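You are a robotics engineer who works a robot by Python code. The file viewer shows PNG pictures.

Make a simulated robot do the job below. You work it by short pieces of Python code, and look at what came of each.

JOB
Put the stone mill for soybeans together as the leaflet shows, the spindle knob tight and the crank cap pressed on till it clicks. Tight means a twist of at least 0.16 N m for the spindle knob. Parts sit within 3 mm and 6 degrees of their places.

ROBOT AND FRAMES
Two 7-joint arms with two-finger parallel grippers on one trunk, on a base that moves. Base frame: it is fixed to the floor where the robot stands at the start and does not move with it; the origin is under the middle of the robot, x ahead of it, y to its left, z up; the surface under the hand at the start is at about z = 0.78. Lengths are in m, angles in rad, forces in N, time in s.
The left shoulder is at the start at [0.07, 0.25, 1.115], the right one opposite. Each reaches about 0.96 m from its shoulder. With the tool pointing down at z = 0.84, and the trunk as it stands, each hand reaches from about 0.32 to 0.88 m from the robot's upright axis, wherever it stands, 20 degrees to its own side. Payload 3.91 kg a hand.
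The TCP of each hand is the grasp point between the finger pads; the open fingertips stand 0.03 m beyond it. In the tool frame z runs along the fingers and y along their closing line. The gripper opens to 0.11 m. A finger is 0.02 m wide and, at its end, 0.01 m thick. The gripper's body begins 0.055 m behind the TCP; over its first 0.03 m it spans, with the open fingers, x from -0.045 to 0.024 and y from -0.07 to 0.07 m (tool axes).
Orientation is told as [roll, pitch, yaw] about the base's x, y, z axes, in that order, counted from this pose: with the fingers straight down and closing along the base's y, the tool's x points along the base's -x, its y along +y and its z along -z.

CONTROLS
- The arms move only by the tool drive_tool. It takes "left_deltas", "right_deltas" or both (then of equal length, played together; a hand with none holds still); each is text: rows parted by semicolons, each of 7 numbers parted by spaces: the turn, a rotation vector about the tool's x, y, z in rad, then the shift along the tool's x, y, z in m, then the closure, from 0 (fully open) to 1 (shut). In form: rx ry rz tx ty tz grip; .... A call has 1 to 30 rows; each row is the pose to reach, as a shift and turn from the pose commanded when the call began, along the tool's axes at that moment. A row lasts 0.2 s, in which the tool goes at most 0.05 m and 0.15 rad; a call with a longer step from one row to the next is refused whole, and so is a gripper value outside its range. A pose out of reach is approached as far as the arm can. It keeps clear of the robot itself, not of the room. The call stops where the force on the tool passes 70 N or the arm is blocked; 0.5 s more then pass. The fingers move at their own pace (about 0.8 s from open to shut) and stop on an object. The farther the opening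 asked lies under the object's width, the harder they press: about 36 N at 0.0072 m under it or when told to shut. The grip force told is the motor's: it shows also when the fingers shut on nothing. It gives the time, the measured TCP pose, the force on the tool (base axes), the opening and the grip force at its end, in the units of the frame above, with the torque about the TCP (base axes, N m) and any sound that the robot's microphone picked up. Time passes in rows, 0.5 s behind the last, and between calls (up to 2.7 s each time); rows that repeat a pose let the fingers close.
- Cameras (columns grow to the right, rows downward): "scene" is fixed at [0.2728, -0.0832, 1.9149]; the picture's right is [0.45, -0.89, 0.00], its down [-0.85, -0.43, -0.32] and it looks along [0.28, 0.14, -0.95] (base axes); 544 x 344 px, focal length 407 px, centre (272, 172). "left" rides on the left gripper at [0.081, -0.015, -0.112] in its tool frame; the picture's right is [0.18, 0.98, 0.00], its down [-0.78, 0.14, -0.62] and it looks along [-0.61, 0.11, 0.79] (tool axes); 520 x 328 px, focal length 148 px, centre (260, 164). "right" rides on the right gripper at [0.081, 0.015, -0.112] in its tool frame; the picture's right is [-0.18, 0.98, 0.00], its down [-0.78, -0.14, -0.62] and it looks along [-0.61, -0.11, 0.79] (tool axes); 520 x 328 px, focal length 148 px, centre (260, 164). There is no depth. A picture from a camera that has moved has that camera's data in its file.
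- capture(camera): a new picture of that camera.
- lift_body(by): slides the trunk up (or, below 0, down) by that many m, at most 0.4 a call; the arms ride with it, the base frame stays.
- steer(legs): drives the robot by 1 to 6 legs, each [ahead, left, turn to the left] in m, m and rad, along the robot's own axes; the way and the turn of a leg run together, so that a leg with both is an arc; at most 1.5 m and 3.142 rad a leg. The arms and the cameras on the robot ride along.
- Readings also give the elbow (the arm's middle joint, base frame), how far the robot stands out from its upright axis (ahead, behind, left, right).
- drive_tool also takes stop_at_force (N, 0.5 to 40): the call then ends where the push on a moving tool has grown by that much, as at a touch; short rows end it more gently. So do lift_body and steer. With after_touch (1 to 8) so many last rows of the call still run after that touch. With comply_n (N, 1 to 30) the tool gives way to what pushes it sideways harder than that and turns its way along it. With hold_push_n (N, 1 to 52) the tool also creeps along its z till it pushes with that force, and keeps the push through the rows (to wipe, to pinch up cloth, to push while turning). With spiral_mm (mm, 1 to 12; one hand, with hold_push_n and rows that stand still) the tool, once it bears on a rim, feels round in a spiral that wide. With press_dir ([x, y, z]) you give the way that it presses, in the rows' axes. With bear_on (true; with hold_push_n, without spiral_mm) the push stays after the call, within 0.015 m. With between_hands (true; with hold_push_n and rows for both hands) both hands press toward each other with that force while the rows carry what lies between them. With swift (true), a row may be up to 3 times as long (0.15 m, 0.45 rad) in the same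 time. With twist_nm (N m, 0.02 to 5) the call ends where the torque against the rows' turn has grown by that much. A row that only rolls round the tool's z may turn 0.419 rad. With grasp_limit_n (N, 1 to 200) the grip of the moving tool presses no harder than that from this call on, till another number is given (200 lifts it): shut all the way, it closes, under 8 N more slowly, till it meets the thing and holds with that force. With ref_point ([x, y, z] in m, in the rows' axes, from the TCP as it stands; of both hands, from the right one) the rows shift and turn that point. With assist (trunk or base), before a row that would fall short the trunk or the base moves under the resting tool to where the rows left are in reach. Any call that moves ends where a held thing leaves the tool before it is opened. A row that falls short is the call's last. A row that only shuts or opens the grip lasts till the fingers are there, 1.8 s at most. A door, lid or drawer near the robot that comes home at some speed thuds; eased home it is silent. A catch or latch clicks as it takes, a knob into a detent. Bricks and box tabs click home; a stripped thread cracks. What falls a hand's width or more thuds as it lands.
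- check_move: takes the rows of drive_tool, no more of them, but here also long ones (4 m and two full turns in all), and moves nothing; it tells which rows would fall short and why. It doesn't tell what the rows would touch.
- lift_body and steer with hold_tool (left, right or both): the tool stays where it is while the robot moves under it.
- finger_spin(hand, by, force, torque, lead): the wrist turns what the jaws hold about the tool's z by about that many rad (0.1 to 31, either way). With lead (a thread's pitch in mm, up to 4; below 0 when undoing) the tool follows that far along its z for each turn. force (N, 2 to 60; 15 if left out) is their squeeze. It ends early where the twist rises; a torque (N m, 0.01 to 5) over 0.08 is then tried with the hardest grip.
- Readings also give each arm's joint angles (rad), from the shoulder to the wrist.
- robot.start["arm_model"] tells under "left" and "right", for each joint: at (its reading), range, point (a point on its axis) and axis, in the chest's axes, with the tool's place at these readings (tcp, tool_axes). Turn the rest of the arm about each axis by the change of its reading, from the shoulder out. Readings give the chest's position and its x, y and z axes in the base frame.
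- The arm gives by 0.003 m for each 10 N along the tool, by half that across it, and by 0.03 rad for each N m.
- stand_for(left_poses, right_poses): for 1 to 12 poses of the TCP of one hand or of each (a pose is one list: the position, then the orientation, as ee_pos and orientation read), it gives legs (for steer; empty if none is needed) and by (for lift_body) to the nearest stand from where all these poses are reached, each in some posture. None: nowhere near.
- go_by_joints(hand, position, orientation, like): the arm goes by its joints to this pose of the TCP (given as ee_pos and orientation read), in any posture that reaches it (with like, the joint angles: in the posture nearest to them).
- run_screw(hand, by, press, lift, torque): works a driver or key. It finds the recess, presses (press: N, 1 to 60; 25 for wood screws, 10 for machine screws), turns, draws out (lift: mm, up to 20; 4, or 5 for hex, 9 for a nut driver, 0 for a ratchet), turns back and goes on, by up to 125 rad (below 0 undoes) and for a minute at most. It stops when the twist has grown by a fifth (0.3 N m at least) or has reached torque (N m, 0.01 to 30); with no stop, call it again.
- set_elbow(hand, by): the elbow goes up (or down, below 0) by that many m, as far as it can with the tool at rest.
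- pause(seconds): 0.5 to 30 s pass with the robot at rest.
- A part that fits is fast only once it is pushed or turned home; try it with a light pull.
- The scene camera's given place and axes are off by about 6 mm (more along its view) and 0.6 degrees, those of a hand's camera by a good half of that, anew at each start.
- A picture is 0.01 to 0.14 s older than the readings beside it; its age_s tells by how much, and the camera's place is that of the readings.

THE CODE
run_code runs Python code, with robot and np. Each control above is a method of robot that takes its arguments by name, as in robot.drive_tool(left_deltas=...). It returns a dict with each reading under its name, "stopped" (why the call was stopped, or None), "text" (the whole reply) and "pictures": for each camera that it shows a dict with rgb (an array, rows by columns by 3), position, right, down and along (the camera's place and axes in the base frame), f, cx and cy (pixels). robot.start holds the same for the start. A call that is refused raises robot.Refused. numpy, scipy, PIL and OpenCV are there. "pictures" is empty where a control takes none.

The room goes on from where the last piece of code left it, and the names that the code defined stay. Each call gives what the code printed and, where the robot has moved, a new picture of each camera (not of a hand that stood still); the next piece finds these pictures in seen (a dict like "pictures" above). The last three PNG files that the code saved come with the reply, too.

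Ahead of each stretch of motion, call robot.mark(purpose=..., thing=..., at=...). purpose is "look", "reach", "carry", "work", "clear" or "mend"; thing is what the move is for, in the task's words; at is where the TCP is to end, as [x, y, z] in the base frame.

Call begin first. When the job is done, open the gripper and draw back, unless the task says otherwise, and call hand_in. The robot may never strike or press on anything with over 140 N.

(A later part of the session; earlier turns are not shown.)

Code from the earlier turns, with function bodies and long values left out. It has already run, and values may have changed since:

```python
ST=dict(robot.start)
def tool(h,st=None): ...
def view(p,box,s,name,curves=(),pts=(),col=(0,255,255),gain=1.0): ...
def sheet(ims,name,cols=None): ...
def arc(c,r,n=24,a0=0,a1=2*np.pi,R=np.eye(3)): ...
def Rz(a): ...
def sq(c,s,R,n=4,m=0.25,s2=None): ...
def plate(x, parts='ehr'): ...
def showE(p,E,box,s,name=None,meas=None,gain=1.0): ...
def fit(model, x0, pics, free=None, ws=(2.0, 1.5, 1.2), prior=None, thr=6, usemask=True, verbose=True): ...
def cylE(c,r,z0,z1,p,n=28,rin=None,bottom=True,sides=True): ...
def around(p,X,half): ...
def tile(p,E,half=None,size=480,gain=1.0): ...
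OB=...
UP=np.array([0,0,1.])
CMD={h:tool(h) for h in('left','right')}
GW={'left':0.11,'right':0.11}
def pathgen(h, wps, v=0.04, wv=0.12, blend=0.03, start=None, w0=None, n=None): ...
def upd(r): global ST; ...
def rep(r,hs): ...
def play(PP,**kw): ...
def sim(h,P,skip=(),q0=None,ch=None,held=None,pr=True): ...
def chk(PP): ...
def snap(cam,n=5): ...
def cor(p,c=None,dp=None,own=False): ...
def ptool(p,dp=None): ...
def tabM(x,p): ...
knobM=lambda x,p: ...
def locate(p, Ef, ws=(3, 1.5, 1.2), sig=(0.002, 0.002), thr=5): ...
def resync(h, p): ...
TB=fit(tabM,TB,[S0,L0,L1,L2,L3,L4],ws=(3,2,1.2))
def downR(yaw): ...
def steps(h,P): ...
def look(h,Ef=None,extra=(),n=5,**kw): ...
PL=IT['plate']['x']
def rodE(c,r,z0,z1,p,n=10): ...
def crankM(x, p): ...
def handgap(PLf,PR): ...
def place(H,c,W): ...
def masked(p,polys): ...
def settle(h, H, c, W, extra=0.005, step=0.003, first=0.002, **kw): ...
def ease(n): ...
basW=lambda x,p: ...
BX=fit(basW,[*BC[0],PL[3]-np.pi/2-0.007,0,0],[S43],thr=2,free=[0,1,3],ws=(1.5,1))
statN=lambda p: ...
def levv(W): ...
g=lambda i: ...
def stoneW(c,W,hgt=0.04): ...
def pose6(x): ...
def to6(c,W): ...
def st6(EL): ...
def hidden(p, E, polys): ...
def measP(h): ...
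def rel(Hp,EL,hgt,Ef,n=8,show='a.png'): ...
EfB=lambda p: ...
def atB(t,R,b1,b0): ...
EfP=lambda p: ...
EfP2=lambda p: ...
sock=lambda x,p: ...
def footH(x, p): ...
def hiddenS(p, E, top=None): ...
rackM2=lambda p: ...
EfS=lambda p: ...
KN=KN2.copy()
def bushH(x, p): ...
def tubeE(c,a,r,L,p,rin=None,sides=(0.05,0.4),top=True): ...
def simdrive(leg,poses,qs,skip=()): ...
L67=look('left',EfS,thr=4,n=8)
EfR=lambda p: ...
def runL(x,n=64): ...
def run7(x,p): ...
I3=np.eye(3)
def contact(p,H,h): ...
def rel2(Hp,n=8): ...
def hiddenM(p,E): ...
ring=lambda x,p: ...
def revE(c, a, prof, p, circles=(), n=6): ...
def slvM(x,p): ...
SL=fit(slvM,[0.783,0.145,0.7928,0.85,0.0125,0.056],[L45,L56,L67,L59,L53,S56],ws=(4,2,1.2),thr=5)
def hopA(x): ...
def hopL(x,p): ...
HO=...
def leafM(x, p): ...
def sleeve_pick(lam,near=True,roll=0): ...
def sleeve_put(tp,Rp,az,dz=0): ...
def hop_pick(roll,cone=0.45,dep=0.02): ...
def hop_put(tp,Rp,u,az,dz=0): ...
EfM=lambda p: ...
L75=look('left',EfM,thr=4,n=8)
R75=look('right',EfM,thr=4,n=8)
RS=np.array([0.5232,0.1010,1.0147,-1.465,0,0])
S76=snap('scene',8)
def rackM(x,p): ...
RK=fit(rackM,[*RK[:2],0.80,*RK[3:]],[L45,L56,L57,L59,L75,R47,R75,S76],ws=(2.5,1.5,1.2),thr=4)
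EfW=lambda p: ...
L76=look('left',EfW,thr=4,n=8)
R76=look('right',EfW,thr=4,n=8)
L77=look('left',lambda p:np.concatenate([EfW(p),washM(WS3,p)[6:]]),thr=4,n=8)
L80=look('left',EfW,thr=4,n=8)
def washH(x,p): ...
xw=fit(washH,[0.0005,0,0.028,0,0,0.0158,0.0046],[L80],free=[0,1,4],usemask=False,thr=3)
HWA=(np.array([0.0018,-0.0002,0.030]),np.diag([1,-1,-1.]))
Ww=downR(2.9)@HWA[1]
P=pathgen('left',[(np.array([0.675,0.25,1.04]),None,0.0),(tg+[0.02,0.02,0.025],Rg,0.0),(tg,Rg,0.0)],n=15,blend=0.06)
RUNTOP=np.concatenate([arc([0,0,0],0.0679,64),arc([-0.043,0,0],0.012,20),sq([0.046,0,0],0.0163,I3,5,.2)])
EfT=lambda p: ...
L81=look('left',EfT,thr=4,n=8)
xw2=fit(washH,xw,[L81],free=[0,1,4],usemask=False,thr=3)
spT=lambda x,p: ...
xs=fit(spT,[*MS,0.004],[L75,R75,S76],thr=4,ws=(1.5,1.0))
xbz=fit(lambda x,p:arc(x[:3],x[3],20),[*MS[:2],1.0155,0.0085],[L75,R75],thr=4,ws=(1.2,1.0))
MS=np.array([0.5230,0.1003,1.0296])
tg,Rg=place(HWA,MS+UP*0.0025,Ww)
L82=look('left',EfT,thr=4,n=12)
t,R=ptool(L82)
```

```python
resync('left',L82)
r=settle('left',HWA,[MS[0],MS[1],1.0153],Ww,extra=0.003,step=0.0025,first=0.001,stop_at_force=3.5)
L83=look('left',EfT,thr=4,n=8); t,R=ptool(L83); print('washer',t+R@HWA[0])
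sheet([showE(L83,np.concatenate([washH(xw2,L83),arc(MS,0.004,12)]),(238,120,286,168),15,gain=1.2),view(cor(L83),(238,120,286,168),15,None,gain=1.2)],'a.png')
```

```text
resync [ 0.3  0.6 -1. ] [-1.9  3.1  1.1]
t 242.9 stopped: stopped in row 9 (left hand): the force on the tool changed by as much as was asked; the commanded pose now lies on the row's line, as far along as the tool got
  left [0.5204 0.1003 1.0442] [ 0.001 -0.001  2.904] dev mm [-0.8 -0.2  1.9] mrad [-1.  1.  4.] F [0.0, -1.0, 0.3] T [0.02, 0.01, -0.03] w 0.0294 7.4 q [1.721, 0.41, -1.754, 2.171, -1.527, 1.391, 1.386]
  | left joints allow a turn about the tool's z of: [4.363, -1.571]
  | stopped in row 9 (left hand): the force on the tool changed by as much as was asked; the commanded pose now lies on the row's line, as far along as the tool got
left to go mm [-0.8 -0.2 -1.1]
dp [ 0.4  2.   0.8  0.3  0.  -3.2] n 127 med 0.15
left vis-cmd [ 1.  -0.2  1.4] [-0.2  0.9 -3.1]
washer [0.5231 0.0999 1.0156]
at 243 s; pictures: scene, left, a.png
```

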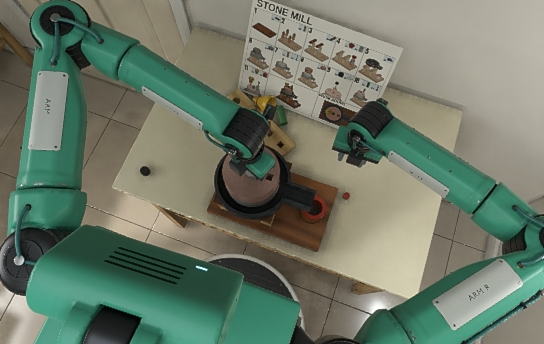

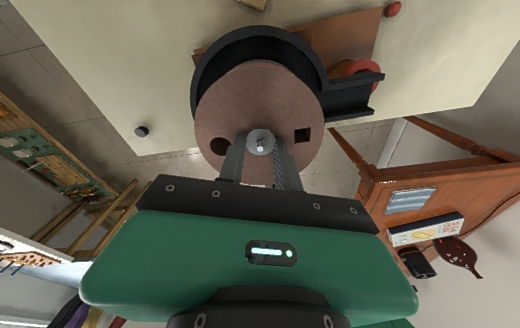

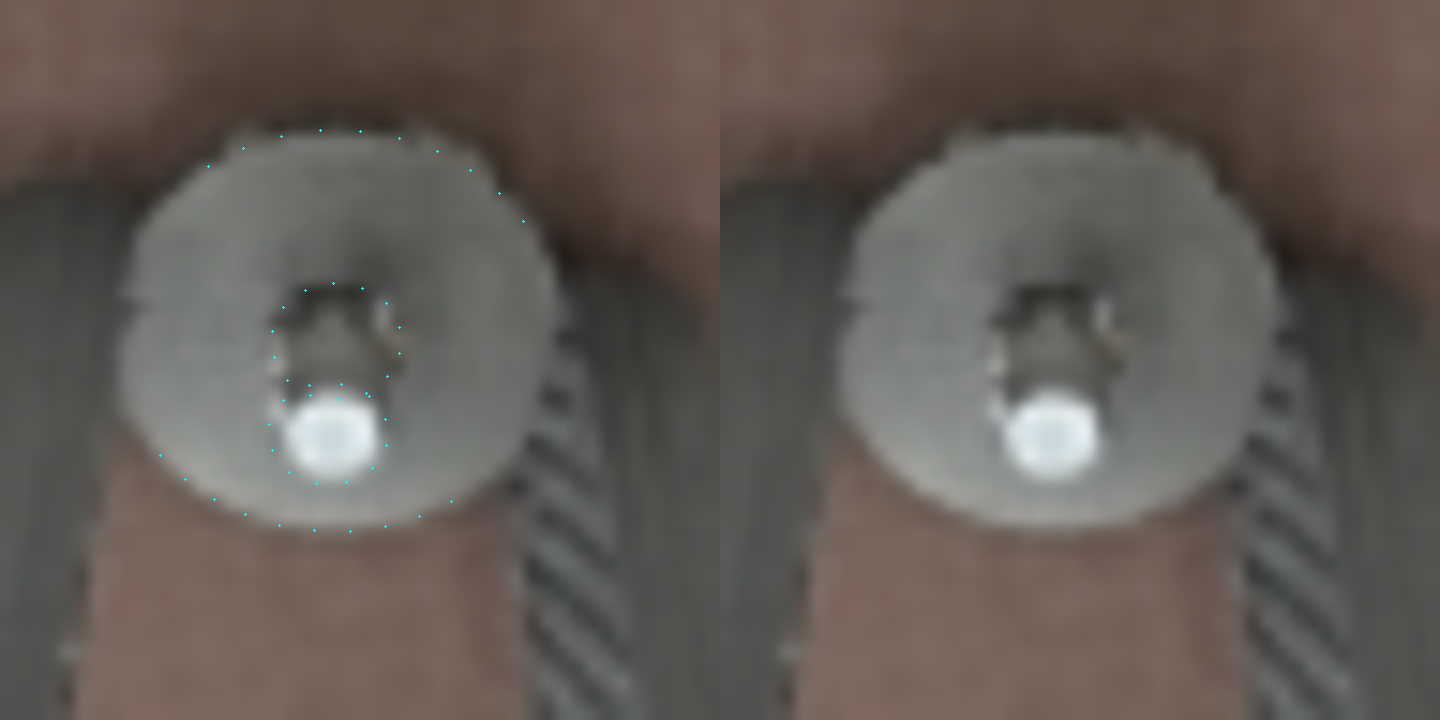

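```python
resync('left',L83); t,R=CMD['left']; OB['mspin']=('c',MS[:2].copy(),0.004,0.96,1.031)
P0=[(t+UP*0.0005,R,0.038),(t+UP*0.006,R,0.044)]
YK=3.7; TK=np.array([KN[0],KN[1],0.8145])
P=P0+pathgen('left',[(t+UP*0.04,None,0.046),(np.array([0.46,0.33,1.02]),None,0.046),(TK+UP*0.07,downR(YK),0.046),(TK+UP*0.028,downR(YK),0.044)],start=P0[-1][:2],w0=0.044,n=15,blend=0.035)
sim('left',P[2:]); print(steps('left',P)); chk({'left':P})
robot.mark(purpose='reach',thing='spindle knob',at=[float(v) for v in TK])
if steps('left',P)[0]<0.05 and steps('left',P)[1]<0.15:
    r=play({'left':P})
    L84=look('left',lambda p:np.concatenate([knobM(KN,p),tabM(TB,p),plate(PL)[88:][~hiddenM(p,plate(PL)[88:])]]),thr=4,n=8)
    x=fit(knobM,KN,[L84],free=[0,1],thr=4); S84=snap('scene',8)
    sheet([tile(L84,knobM(x,L84),size=600,gain=1.8),view(cor(S84),around(S84,MS,20),15,None)],'a.png')
```

```text
resync [ 1.  -0.2  1.4] [-0.2  0.9 -3.1]
left rows 15 ikerr 0.000 margin 0.08 {'fing': (0.015, 'runner', 3), 'body': (0.0874, 'runner', 4), 'arm': (0.1734, 'mspin', 0)}
(np.float64(0.0414), np.float64(0.124))
check: every row is in reach
t 247.9 stopped: None
  left [0.4392 0.4228 0.841 ] [ 0.004 -0.001 -2.576] dev mm [-1.6 -0.1 -1.5] mrad [-4. -1.  7.] F [-0.2, 0.2, 0.4] T [0.04, 0.04, -0.01] w 0.0448 0.0 q [1.375, 1.304, -2.077, 2.224, -2.084, 1.07, 1.511]
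  | left joints allow a turn about the tool's z of: [4.538, -1.396]
dp [-0.5  0.5 -0.2  3.   0.3  1.4] n 60 med 0.21
left vis-cmd [-0.6 -0.6 -1.6] [-1.8 -1.1  9.1]
n [38] med px 0.297 x [0.4409 0.423  0.7983 0.0132 0.7822]
at 248 s; pictures: scene, left, a.png
```

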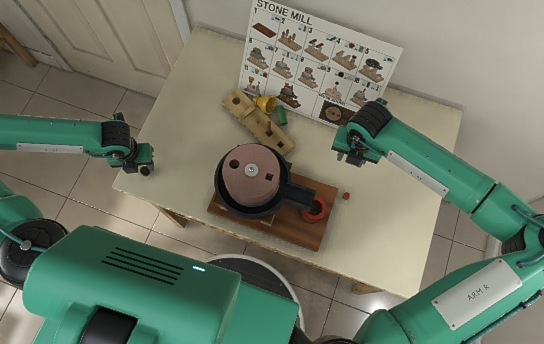

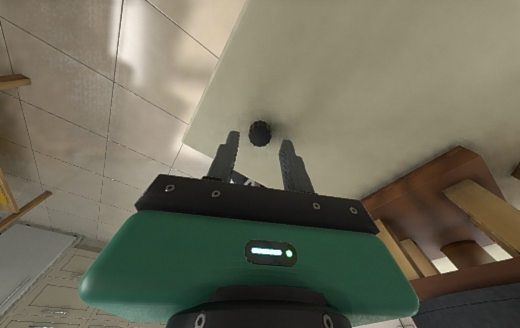

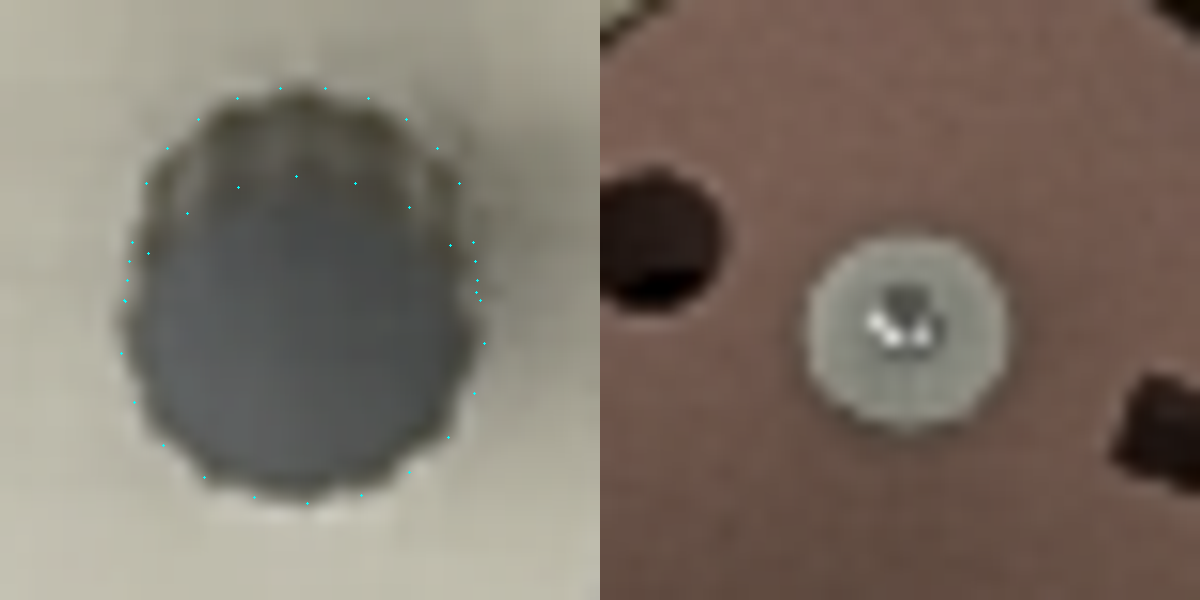

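```python
resync('left',L84); TK=np.array([0.4409,0.4230,0.8145]); Rk=downR(YK)
r=play({'left':pathgen('left',[(TK+UP*0.014,Rk,0.040),(TK,Rk,0.036)],n=4,blend=0.004)},grasp_limit_n=200)
EfK=lambda p:np.concatenate([knobM(KN,p),tabM(TB,p),plate(PL)[88:][~hiddenM(p,plate(PL)[88:])]])
L85=look('left',EfK,thr=4,n=8)
x=fit(knobM,KN,[L85],free=[0,1],thr=4); t,R=ptool(L85); print('knob top in tool',np.round(R.T@(x[:3]-t)*1e3,1),'z',t[2])
tile(L85,knobM(x,L85),half=28,size=800,gain=1.6).save('a.png')
```

```text
resync [-0.6 -0.6 -1.6] [-1.8 -1.1  9.1]
t 249.2 stopped: None
  left [0.4395 0.4234 0.8159] [-0.001  0.004 -2.587] dev mm [-1.4  0.4  1.4] mrad [ 3. -3. -4.] F [-0.6, -1.2, 0.5] T [-0.01, -0.03, -0.03] w 0.0359 0.1 q [1.321, 1.265, -2.086, 2.18, -2.135, 1.028, 1.531]
  | left joints allow a turn about the tool's z of: [4.538, -1.571]
dp [-0.5  0.3 -0.   3.   1.   1.3] n 52 med 0.19
left vis-cmd [-0.4 -0.6  1.6] [ 6.4 -1.  -2. ]
n [30] med px 0.256 x [0.4408 0.423  0.7983 0.0132 0.7822]
knob top in tool [ 0.4 -0.2 17.8] z 0.8160879605765865
at 249 s; pictures: scene, left, a.png
```

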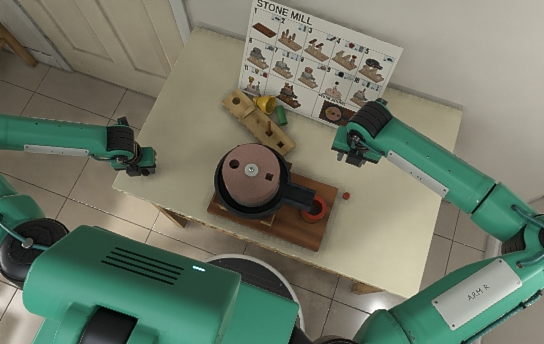

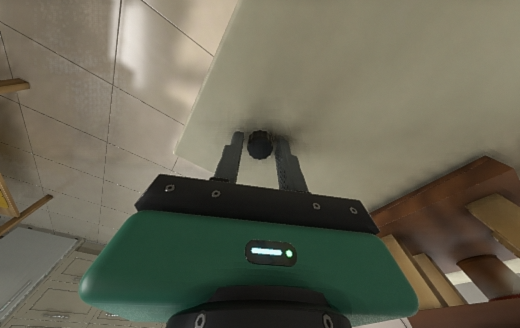

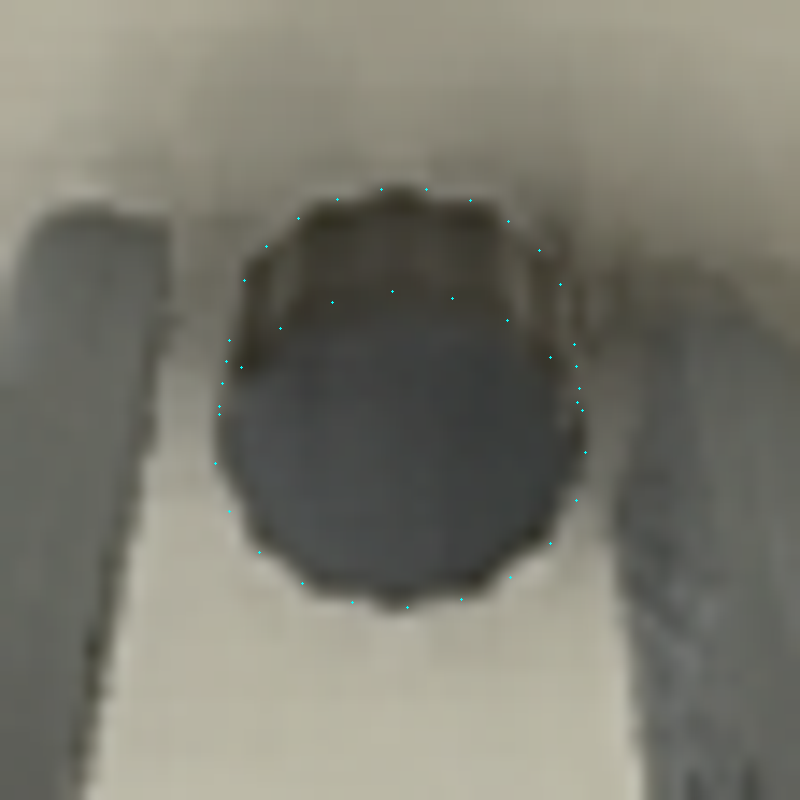

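```python
resync('left',L85); t,R=CMD['left']; t1=t-UP*0.0015+R[:,0]*0.0004
r=play({'left':[(t1,R,0.030),(t1,R,0.0),(t1,R,0.0)]})
L86=look('left',EfK,thr=4,n=8); x=fit(knobM,KN,[L86],free=[0,1],thr=4,usemask=False); t,R=ptool(L86)
HKN=(R.T@(np.array([x[0],x[1],0.78])-t),R.T@I3); print('knob bottom in tool',np.round(HKN[0]*1e3,1),np.round(R.T@UP,4))
resync('left',L86); OB.pop('knob',None); YK2=4.15
tg,Rg=place(HKN,MS+UP*0.006,Rz(YK2-YK)); kP=np.array([[a,b_,0.035] for a in(-.013,.013) for b_ in(-.013,.013)])
P=pathgen('left',[(t+[0.005,-0.01,0.08],None,0.0),(np.array([0.49,0.27,1.06]),None,0.0),(tg+UP*0.022,Rg,0.0),(tg,Rg,0.0)],n=15,blend=0.05)
sim('left',P[1:],held=kP); print(steps('left',P)); chk({'left':P})
robot.mark(purpose='carry',thing='spindle knob',at=[float(v) for v in tg])
if steps('left',P)[0]<0.05 and 0.022<ST['left_grip_width']<0.029:
    r=play({'left':P})
    L87=look('left',EfT,thr=4,n=8); t,R=ptool(L87); print('knob-MS',np.round((t+R@HKN[0]-MS)*1e3,1),'axis',R@HKN[1][:,2])
    c=t+R@HKN[0]; showE(L87,np.concatenate([cylE(c[:2],0.0132,c[2]+0.0022,c[2]+0.0183,L87,n=20),arc([*MS[:2],1.0177],0.0158,24)]),(230,105,295,175),12,'a.png',gain=1.4)
```

```text
resync [-0.4 -0.6  1.6] [ 6.4 -1.  -2. ]
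t 249.9 stopped: None
  left [0.4396 0.4234 0.8155] [-0.001  0.004 -2.587] dev mm [-1.3  0.8  0.9] mrad [-3. -2. -2.] F [-1.0, -0.3, 4.7] T [0.01, 0.01, 0.0] w 0.0265 36.5 q [1.319, 1.265, -2.084, 2.176, -2.135, 1.026, 1.531]
  | left joints allow a turn about the tool's z of: [4.538, -1.571]
dp [-0.7  2.1  0.4  2.9  0.1  0.2] n 42 med 0.22
left vis-cmd [-0.4  1.6  1.5] [-0.3 -0.7 -1.1]
n [34] med px 0.276 x [0.4408 0.4244 0.7983 0.0132 0.7822]
knob bottom in tool [ 0.2  0.2 36.1] [ 0.0047 -0.0043 -1.    ]
resync [-0.4  1.6  1.5] [-0.3 -0.7 -1.1]
left rows 14 ikerr 0.000 margin 0.12 {'fing': (0.0107, 'mspin', 13), 'body': (0.0957, 'mspin', 13), 'arm': (0.1787, 'mspin', 13), 'held': (0.0152, 'mspin', 13)}
(np.float64(0.0365), np.float64(0.094))
check: every row is in reach
t 253.9 stopped: None
  left [0.5223 0.0993 1.071 ] [ 0.     0.004 -2.14 ] dev mm [-0.5 -0.8 -0.7] mrad [-3. -3. -4.] F [0.1, 0.2, -0.3] T [-0.02, 0.0, -0.01] w 0.0265 36.0 q [1.758, 0.412, -1.709, 2.166, -1.468, 1.426, 2.615]
  | left joints allow a turn about the tool's z of: [5.585, -0.349]
dp [-0.7  1.1 -0.2  0.2 -0.6 -2. ] n 107 med 0.12
left vis-cmd [ 0.6 -0.5 -1.4] [-3.5 -3.9 -5.2]
knob-MS [ 0.8 -0.7  4.6] axis [-0.0038  0.0035  1.    ]
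at 254 s; pictures: scene, left, a.png
```

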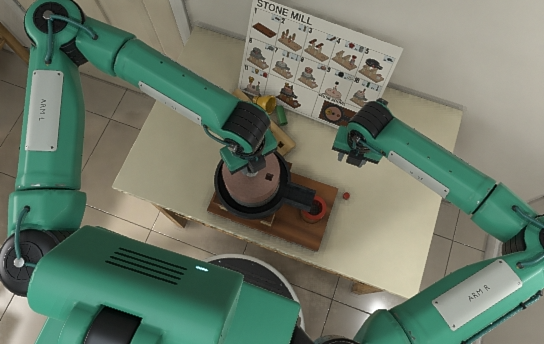

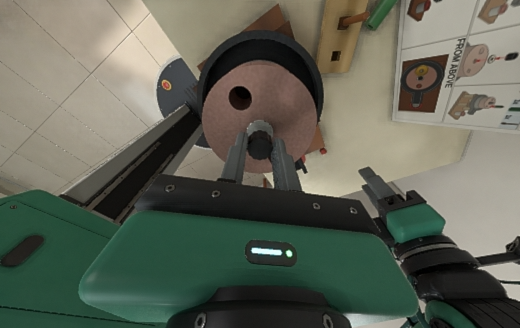

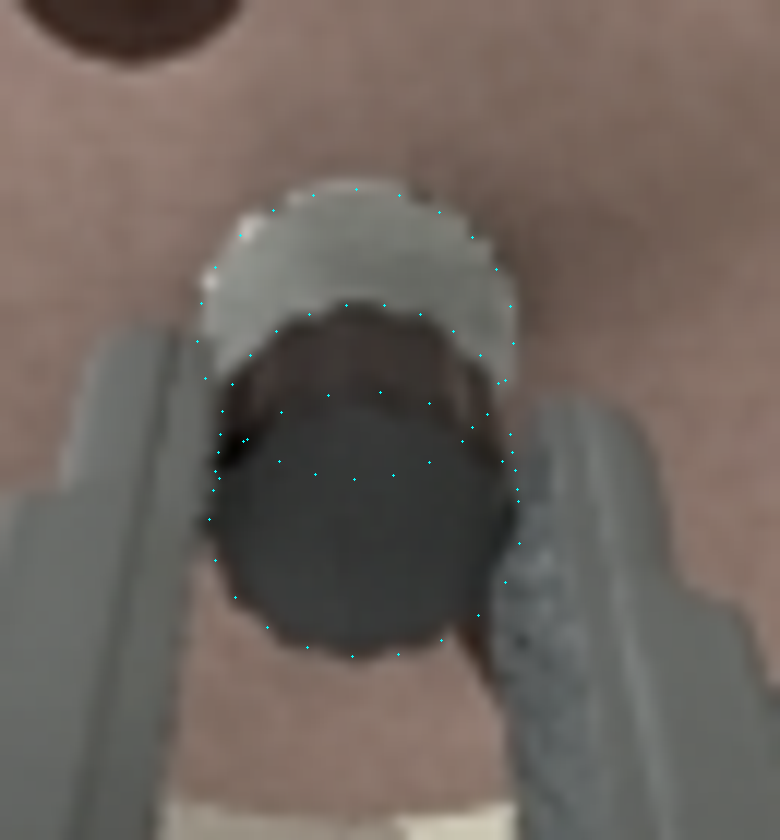

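```python
resync('left',L87)
r=settle('left',HKN,[MS[0],MS[1],1.0177],Rz(YK2-YK),extra=0.002,step=0.002,first=0.001,stop_at_force=5)
L88=look('left',EfT,thr=4,n=8); t,R=ptool(L88); c=t+R@HKN[0]; print('knob bottom',c,'axis',R@HKN[1][:,2])
showE(L88,np.concatenate([cylE(c[:2],0.0132,c[2]+0.0022,c[2]+0.0183,L88,n=20),arc([*MS[:2],1.0177],0.0158,24)]),(230,105,295,175),12,'a.png',gain=1.4)
```

```text
resync [ 0.6 -0.5 -1.4] [-3.5 -3.9 -5.2]
t 255.4 stopped: stopped in row 5 (left hand): the force on the tool changed by as much as was asked; the commanded pose now lies on the row's line, as far along as the tool got
  left [0.521  0.0998 1.0666] [-0.009  0.008 -2.131] dev mm [-1.8 -0.3 14.8] mrad [5. 2. 5.] F [-0.1, 0.3, -0.1] T [-0.02, 0.01, -0.01] w 0.0265 35.8 q [1.752, 0.41, -1.716, 2.166, -1.471, 1.429, 2.625]
  | left joints allow a turn about the tool's z of: [5.585, -0.349]
  | stopped in row 5 (left hand): the force on the tool changed by as much as was asked; the commanded pose now lies on the row's line, as far along as the tool got
left to go mm [-1.8 -0.3 12.8]
dp [ 0.2  1.8 -0.3  0.1 -1.1 -2.2] n 104 med 0.14
left vis-cmd [ 1.1  1.3 -0.3] [-0.7 -0.7 -2.1]
knob bottom [0.5223 0.1015 1.0302] axis [ 0.0016 -0.0046  1.    ]
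at 255 s; pictures: scene, left, a.png
```

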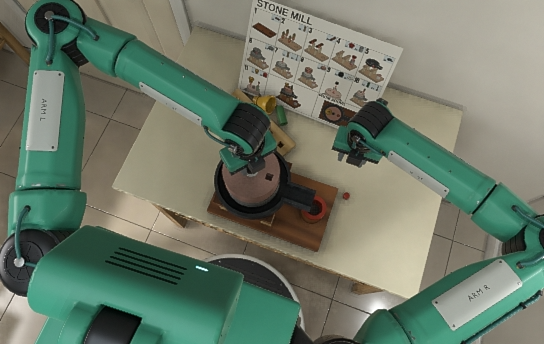

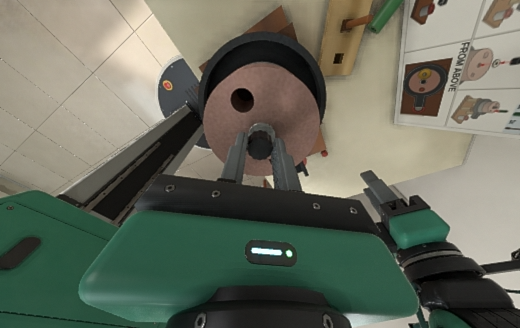

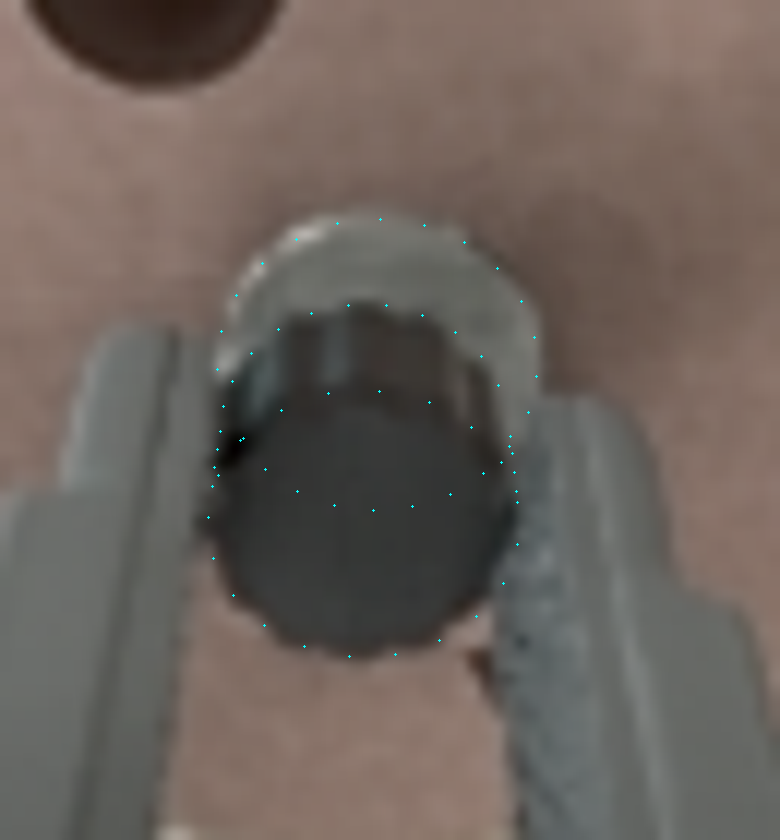

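```python
resync('left',L88); t,R=CMD['left']; tg,Rg=place(HKN,[MS[0],MS[1],1.031],Rz(YK2-YK))
tg[:2]=t[:2]+(tg[:2]-t[:2])*0.85
P=[(tg,Rg,0.0)]+[(tg-UP*z,Rg,0.0) for z in np.arange(0.0015,0.0155,0.002)]
r=play({'left':P},stop_at_force=5)
L89=look('left',EfT,thr=4,n=8); t,R=ptool(L89); c=t+R@HKN[0]; print('knob bottom',c,'axis',R@HKN[1][:,2])
showE(L89,np.concatenate([cylE(c[:2],0.0132,c[2]+0.0022,c[2]+0.0183,L89,n=20),arc([*MS[:2],1.0177],0.0158,24)]),(230,105,295,175),12,'a.png',gain=1.4)
```

```text
resync [ 1.1  1.3 -0.3] [-0.7 -0.7 -2.1]
t 257.6 stopped: stopped in row 8 (left hand): the force on the tool changed by as much as was asked; the commanded pose now lies on the row's line, as far along as the tool got
  left [0.5226 0.0989 1.0585] [-0.003  0.003 -2.14 ] dev mm [-0.1 -1.3  4.9] mrad [-2. -0. -4.] F [0.2, 0.5, -0.6] T [-0.01, -0.05, -0.01] w 0.0265 36.4 q [1.738, 0.41, -1.724, 2.166, -1.494, 1.419, 2.618]
  | left joints allow a turn about the tool's z of: [5.585, -0.349]
  | stopped in row 8 (left hand): the force on the tool changed by as much as was asked; the commanded pose now lies on the row's line, as far along as the tool got
dp [-0.2  1.7  0.3  0.5 -0.8 -1.8] n 102 med 0.14
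left vis-cmd [0.8 1.3 0.6] [ 0.1 -1.3 -2. ]
knob bottom [0.5237 0.1003 1.023 ] axis [-0.0015  0.0021  1.    ]
at 258 s; pictures: scene, left, a.png
```

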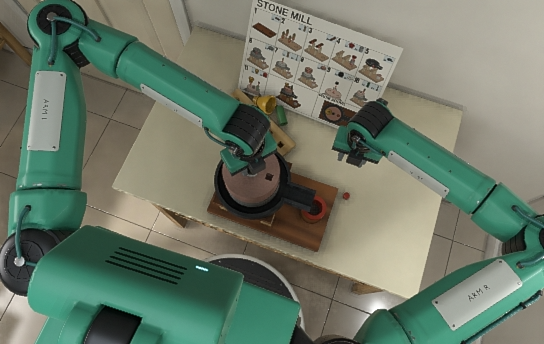

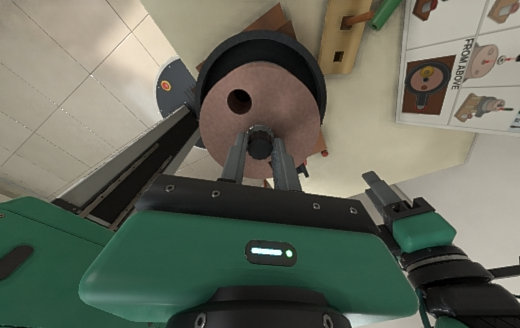

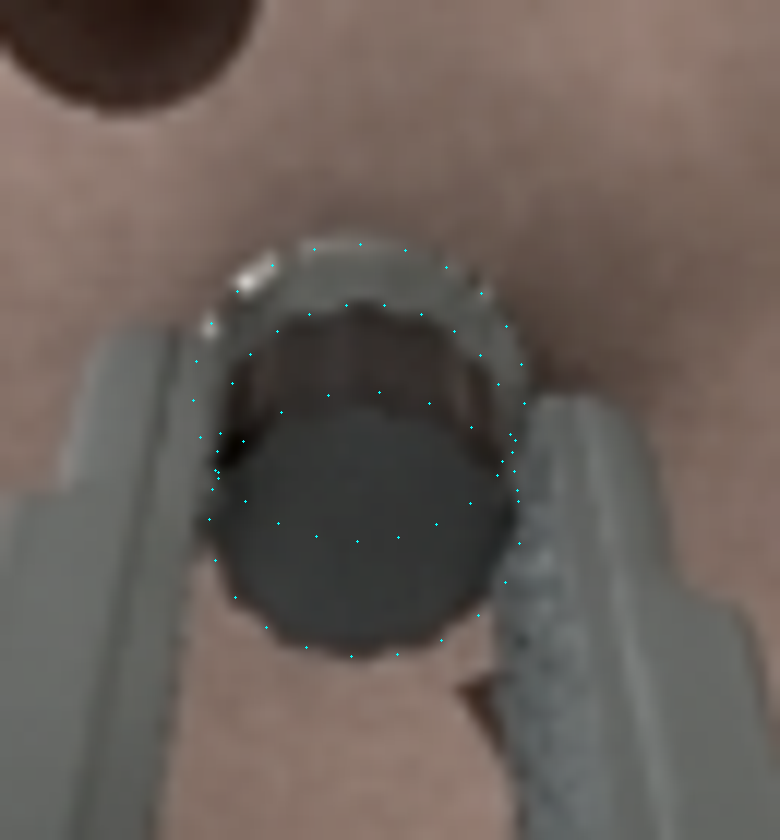

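```python
def rollrows(a,n,g): 
    e=ease(n); return '; '.join('0 0 %.4f 0 0 0 %.3f'%(a*u,g) for u in e)
rs_=rollrows(5.2,16,1.0); print(robot.check_move(left_deltas=rs_)['text'])
robot.mark(purpose='work',thing='spindle knob',at=[0.5235,0.1003,1.054])
z0=ptool(L89)[0][2]
r=robot.drive_tool(left_deltas=rs_,hold_push_n=5,twist_nm=0.15); upd(r); CMD['left']=tool('left'); rep(r,['left'])
L90=look('left',EfT,thr=4,n=8); t,R=ptool(L90); c=t+R@HKN[0]; print('knob bottom',c,'dz mm',(t[2]-z0)*1e3,'axis',R@HKN[1][:,2])
showE(L90,np.concatenate([cylE(c[:2],0.0132,c[2]+0.0022,c[2]+0.0183,L90,n=20),arc([*MS[:2],1.0177],0.0158,24)]),(230,105,295,175),12,'a.png',gain=1.4)
```

```text
every row is in reach
t 261.4 stopped: None
  left [0.5218 0.1    1.0586] [-0.002  0.005 -1.051] dev mm [0. 0. 0.] mrad [0. 0. 0.] F [0.5, 0.6, 5.6] T [0.01, -0.05, 0.02] w 0.0265 35.9 q [1.597, 0.422, -1.59, 2.164, -1.557, 1.553, -2.573]
  | left joints allow a turn about the tool's z of: [0.349, -5.585]
dp [-0.2  0.3 -1.  -0.6 -2.2  0.4] n 107 med 0.13
left vis-cmd [ 1.4  0.5 -1.1] [-0.9 -3.1  0.4]
knob bottom [0.5233 0.1008 1.0214] dz mm -1.5688212729472184 axis [-0.0049 -0.0005  1.    ]
at 261 s; pictures: scene, left, a.png
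```

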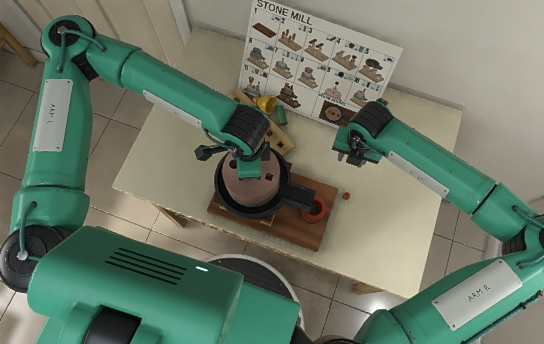

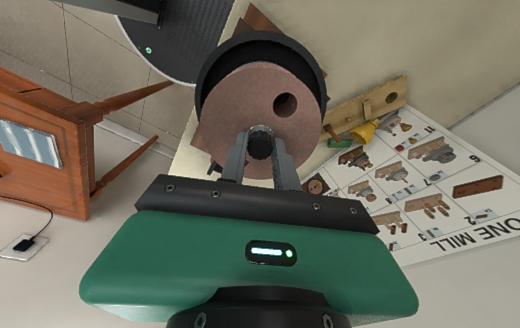

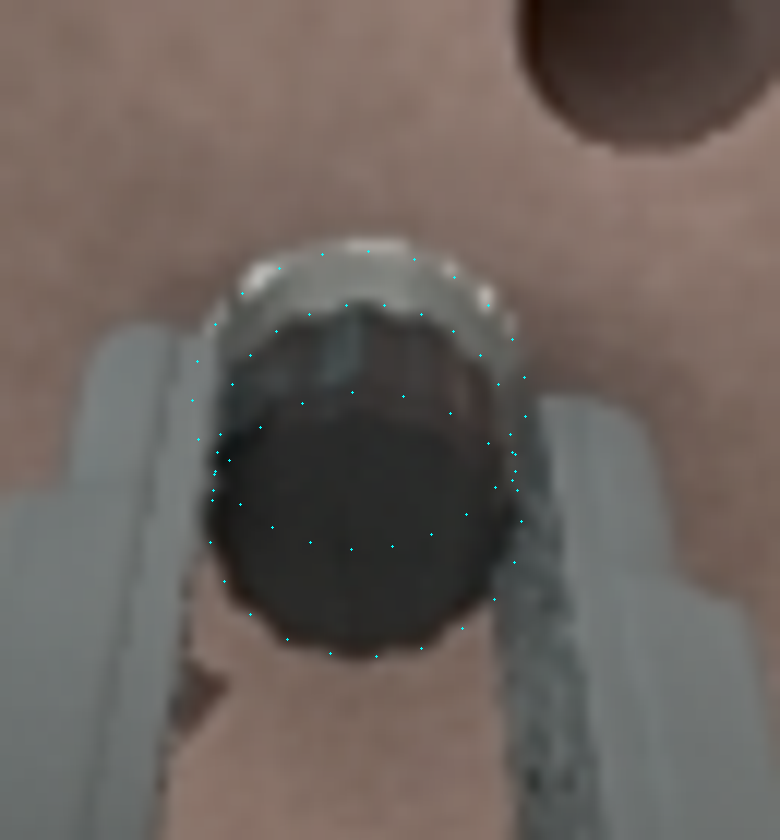

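```python
r=robot.finger_spin(hand='left',by=25,force=15,torque=0.23,lead=1.3); upd(r); CMD['left']=tool('left'); GW['left']=ST['left_grip_width']; rep(r,['left'])
L91=look('left',EfT,thr=4,n=8); t,R=ptool(L91); print(t)
knT=lambda x,p:cylE(x[:2],0.0132,x[2]-0.0161,x[2],p,n=20)
xk=fit(knT,[*MS[:2],1.036],[L91],free=[2],thr=4,ws=(3,1.5))
showE(L91,np.concatenate([knT(xk,L91),arc([*MS[:2],1.0177],0.0158,24)]),(230,105,295,175),12,'a.png',gain=1.4)
```

```text
t 327.3 stopped: None
  left [0.5224 0.1001 1.0556] [ 0.014  0.005 -1.057] dev mm [0. 0. 0.] mrad [0. 0. 0.] F [0.4, 0.4, 0.7] T [0.01, -0.02, 0.0] w 0.0421 0.1 q [1.442, 0.414, -1.447, 2.169, -1.642, 1.707, -2.578]
  | fingers rolled: 18.85
  | strokes: 7
dp [-0.1  0.8 -0.3  0.6 -1.4  0.5] n 102 med 0.12
left vis-cmd [ 1.  1. -1.] [-0.1 -0.9 -0.1]
[0.5234 0.1011 1.0546]
n [18] med px 0.289 x [0.523  0.1003 1.0356]
at 327 s; pictures: scene, left, a.png
```

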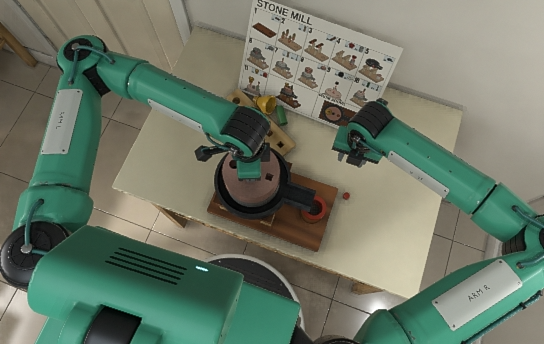

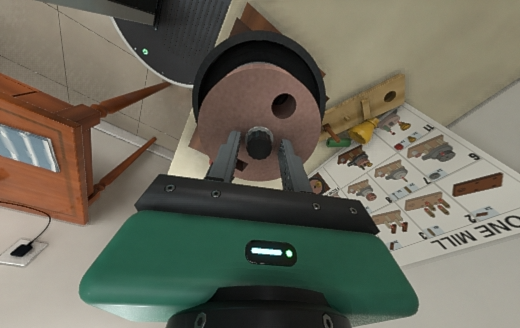

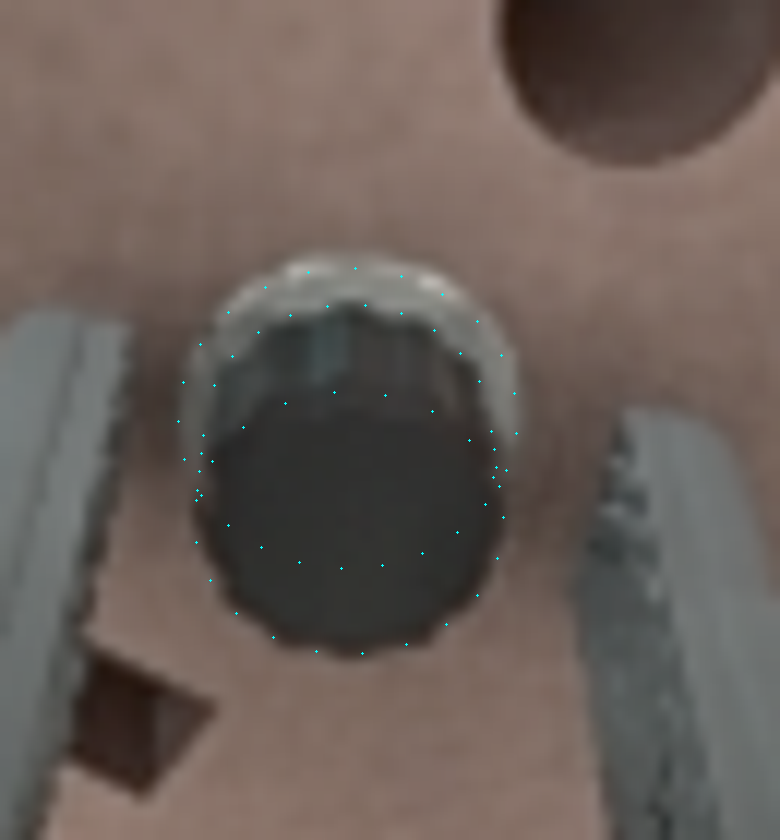

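```python
print(r['text']); print(r.keys())
r=robot.finger_spin(hand='left',by=6.0,force=15,torque=0.23,lead=1.25); upd(r); CMD['left']=tool('left'); GW['left']=ST['left_grip_width']; rep(r,['left'])
L92=look('left',EfT,thr=4,n=8); t,R=ptool(L92); print(t)
xk=fit(knT,[*MS[:2],1.036],[L92],free=[2],thr=4,ws=(3,1.5))
showE(L92,np.concatenate([knT(xk,L92),arc([*MS[:2],1.0177],0.0158,24)]),(230,105,295,175),12,'a.png',gain=1.4)
```

```text
time: 327.3
left_ee_pos: [0.5224, 0.1001, 1.0556]
left_orientation: [0.014, 0.005, -1.057]
left_force: [0.4, 0.4, 0.7]
left_mean force: [0.15, -0.16, -0.27]
left_torque: [0.01, -0.02, 0.0]
left_grip_width: 0.0421
left_finger_force: 0.1
left_joint angles: [1.442, 0.414, -1.447, 2.169, -1.642, 1.707, -2.578]
left_elbow: [0.5177, 0.4658, 1.2011]
right_ee_pos: [0.6738, -0.0984, 0.988]
right_orientation: [-0.006, 0.002, -3.007]
right_force: [-0.1, -0.3, 0.1]
right_mean force: [-0.15, -0.27, -0.01]
right_torque: [-0.03, 0.04, 0.04]
right_grip_width: 0.0402
right_finger_force: 0.0
right_joint angles: [1.567, 0.784, -1.747, 1.953, -1.644, 1.4, 1.166]
right_elbow: [0.5518, -0.4466, 1.2455]
trunk travel left (down, up): [-0.682, 0.258]
robot x, y, heading: [0.1232, 0.0218, 0.123]
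stands out: [0.638, 0.29, 0.459, 0.593]
chest position: [0.1289, 0.0223, 1.2477]
chest axes: [[0.9926, 0.1217, -0.0039], [-0.1217, 0.9926, 0.0006], [0.004, -0.0001, 1.0]]
fingers rolled: 18.85
strokes: 7
dict_keys(['stopped', 'text', 'time', 'left_ee_pos', 'left_orientation', 'left_force', 'left_mean force', 'left_torque', 'left_grip_width', 'left_finger_force', 'left_joint angles', 'left_elbow', 'right_ee_pos', 'right_orientation', 'right_force', 'right_mean force', 'right_torque', 'right_grip_width', 'right_finger_force', 'right_joint angles', 'right_elbow', 'trunk travel left (down, up)', 'robot x, y, heading', 'stands out', 'chest position', 'chest axes', 'fingers rolled', 'strokes', 'pictures'])
t 359.5 stopped: the twist at the wrist rose to the torque asked for
  left [0.5221 0.099  1.0545] [-0.01  -0.007  1.566] dev mm [0. 0. 0.] mrad [0. 0. 0.] F [0.2, -0.6, -0.4] T [0.02, 0.01, 0.03] w 0.0428 0.1 q [1.358, 0.4, -1.367, 2.169, -1.682, 1.785, 0.038]
  | fingers rolled: 3.665
  | strokes: 4
  | stopped: the twist at the wrist rose to the torque asked for
dp [ 2.   0.4  0.3  4.  -1.3 -0.3] n 113 med 0.15
left vis-cmd [1.4 0.5 0.1] [ 3.9 -1.5 -1.2]
[0.5235 0.0995 1.0546]
n [37] med px 0.291 x [0.523  0.1003 1.0335]
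at 360 s; pictures: scene, left, a.png
```

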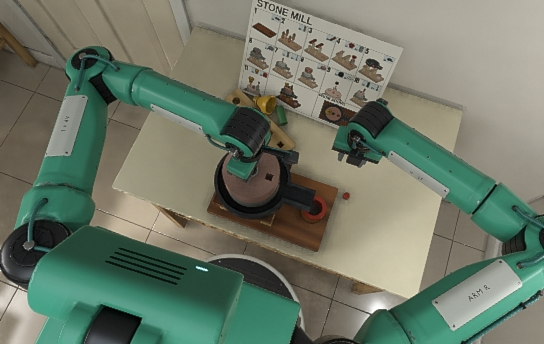

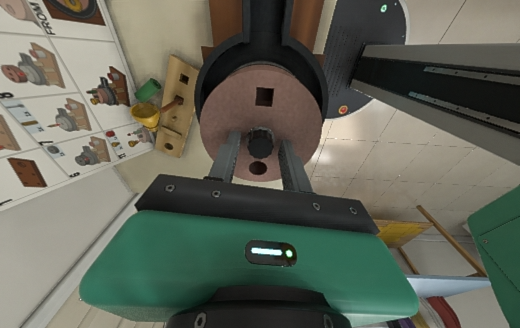

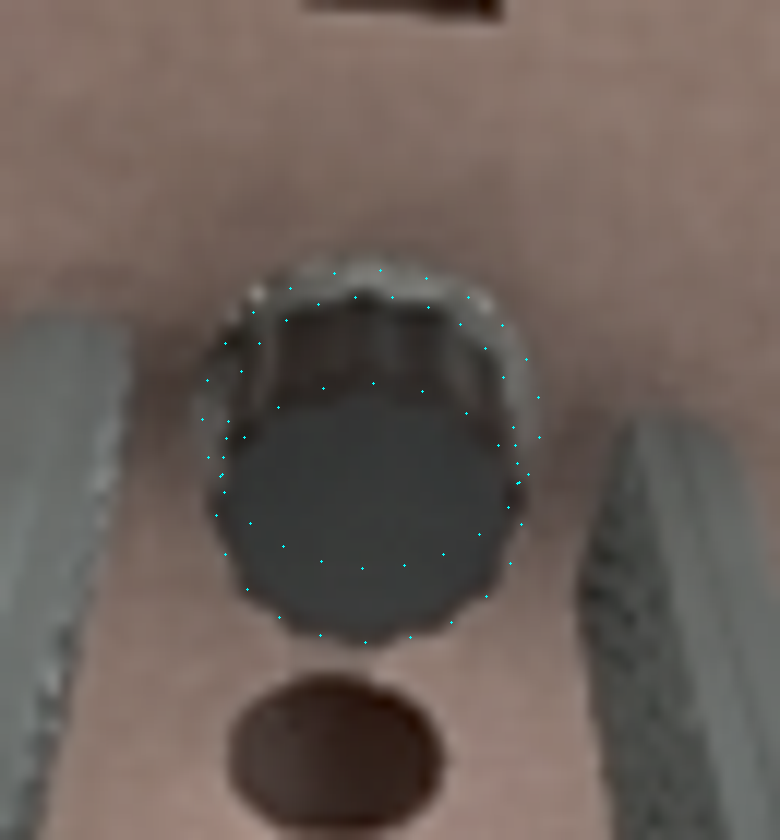

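```python
RS3=fit(st6(RUNTOP),RS,[L92],free=[3],thr=4); print(RS3[3])
resync('left',L92); CMD['right']=(ptool(R76)[0],CMD['right'][1])
OB['mspin']=('c',MS[:2].copy(),0.0135,0.96,1.036)
sockC=fit(sock,[0.712,0.151,0.7974,RK[3],0.0165],[L76,L77,R76],free=[0,1,4],thr=4)
OB['crank']=('c',np.array([0.7125,0.1505]),0.005,0.78,0.874)
RIB=np.array([RK[0],RK[1],0])+Rz(RK[3])@[0,0.047,0]; OB['rib']=('b',RIB+UP*0.801,Rz(RK[3]),np.array([0.048,0.013,0.009]))
t,R=CMD['left']; n=14; TC=np.array([0.7125,0.1505,0.858]); YC=-3.0
PP={'left':pathgen('left',[(t+UP*0.035,None,0.044),(np.array([0.58,0.24,1.07]),None,0.04),(np.array([0.69,0.385,0.98]),downR(RK[3]+np.pi),0.034)],n=n,blend=0.02),
    'right':[(CMD['right'][0],CMD['right'][1],0.04)]*3+pathgen('right',[(TC+[0,-0.03,0.10],None,0.034),(TC+UP*0.055,downR(YC),0.03)],n=n-3,blend=0.04)}
for h in PP: sim(h,PP[h]); print(steps(h,PP[h]))
print(handgap(PP['left'],PP['right'])); chk(PP)
```

```text
n [75] med px 0.109 x [ 0.5232  0.101   1.0147 -1.4688  0.      0.    ]
-1.4688281529218026
resync [1.4 0.5 0.1] [ 3.9 -1.5 -1.2]
n [15, 16, 16] med px 0.214 x [ 0.7122  0.1504  0.7974 -0.3482  0.0179]
left rows 14 ikerr 0.000 margin 0.36 {'fing': (0.0091, 'mspin', 0), 'body': (0.0902, 'mspin', 0), 'arm': (0.1725, 'mspin', 0)}
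(np.float64(0.0469), np.float64(0.141))
right rows 14 ikerr 0.000 margin 0.52 {'fing': (0.0137, 'crank', 13), 'body': (0.0555, 'rim1', 13), 'arm': (0.0889, 'runner', 13)}
(np.float64(0.0295), np.float64(0.003))
0.093
check: every row is in reach
at 360 s; pictures: scene
```

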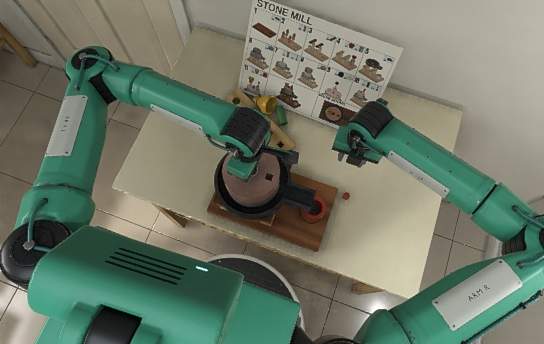

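```python
RS[3]=-1.467
robot.mark(purpose='reach',thing='crank pin',at=[float(v) for v in TC])
r=play(PP)
EfC=lambda p:np.concatenate([rackM(RK,p),plate(PL)[88:][~hiddenM(p,plate(PL)[88:])],sock(sockC,p),hopL(HO,p),slvM(SL,p)])
R93=look('right',EfC,thr=4,n=8,extra=measP('left')); L93=look('left',EfC,thr=4,n=8,extra=measP('right')); S93=snap('scene',8)
CR4=fit(crankM,[0.7125,0.1505,0.8722,0.0046,0.7975,0.0155,RK[3],0,0],[R93,L93,L76,R76,L77],free=[0,1,2,3,4,6,7,8],ws=(2,1.5,1.2),thr=4)
sheet([tile(p,crankM(CR4,p),size=520,gain=1.4) for p in (R93,L93,L76)],'a.png')
```

```text
t 363.7 stopped: None
  left [0.6892 0.3847 0.9786] [0.01  0.002 2.793] dev mm [-0.8 -0.3 -1.4] mrad [-10.   2.  -0.] F [-0.5, -0.6, 0.1] T [0.02, 0.01, 0.01] w 0.0338 0.0 q [1.337, 0.881, -1.436, 1.709, -1.719, 1.536, 0.347]
  right [0.7123 0.1516 0.9136] [-0.001  0.008 -2.996] dev mm [-0.2  1.1  0.6] mrad [ 2. -8.  4.] F [0.0, 0.6, 0.5] T [0.01, 0.03, 0.0] w 0.0301 0.1 q [1.438, 0.134, -1.752, 1.377, -1.674, 1.347, 1.244]
  | left joints allow a turn about the tool's z of: [3.316, -2.618]
  | right joints allow a turn about the tool's z of: [1.745, -4.189]
dp [ 2.3 -0.2  2.1  2.2 -0.8 -3.8] n 178 med 0.25
right vis-cmd [ 1.5 -0.2  2.5] [ 4.8 -8.4 -0.2]
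dp [ 2.1  1.9 -0.5 -1.5  1.5 -2.6] n 130 med 0.26
left vis-cmd [ 1.6 -0.6 -1.5] [-11.7   3.4  -4.5]
n [35, 26, 36, 36, 33] med px 0.207 x [ 0.7132  0.1506  0.8723  0.0047  0.7959  0.0155 -0.3652  0.0002  0.0047]
at 364 s; pictures: scene, right, left, a.png
```

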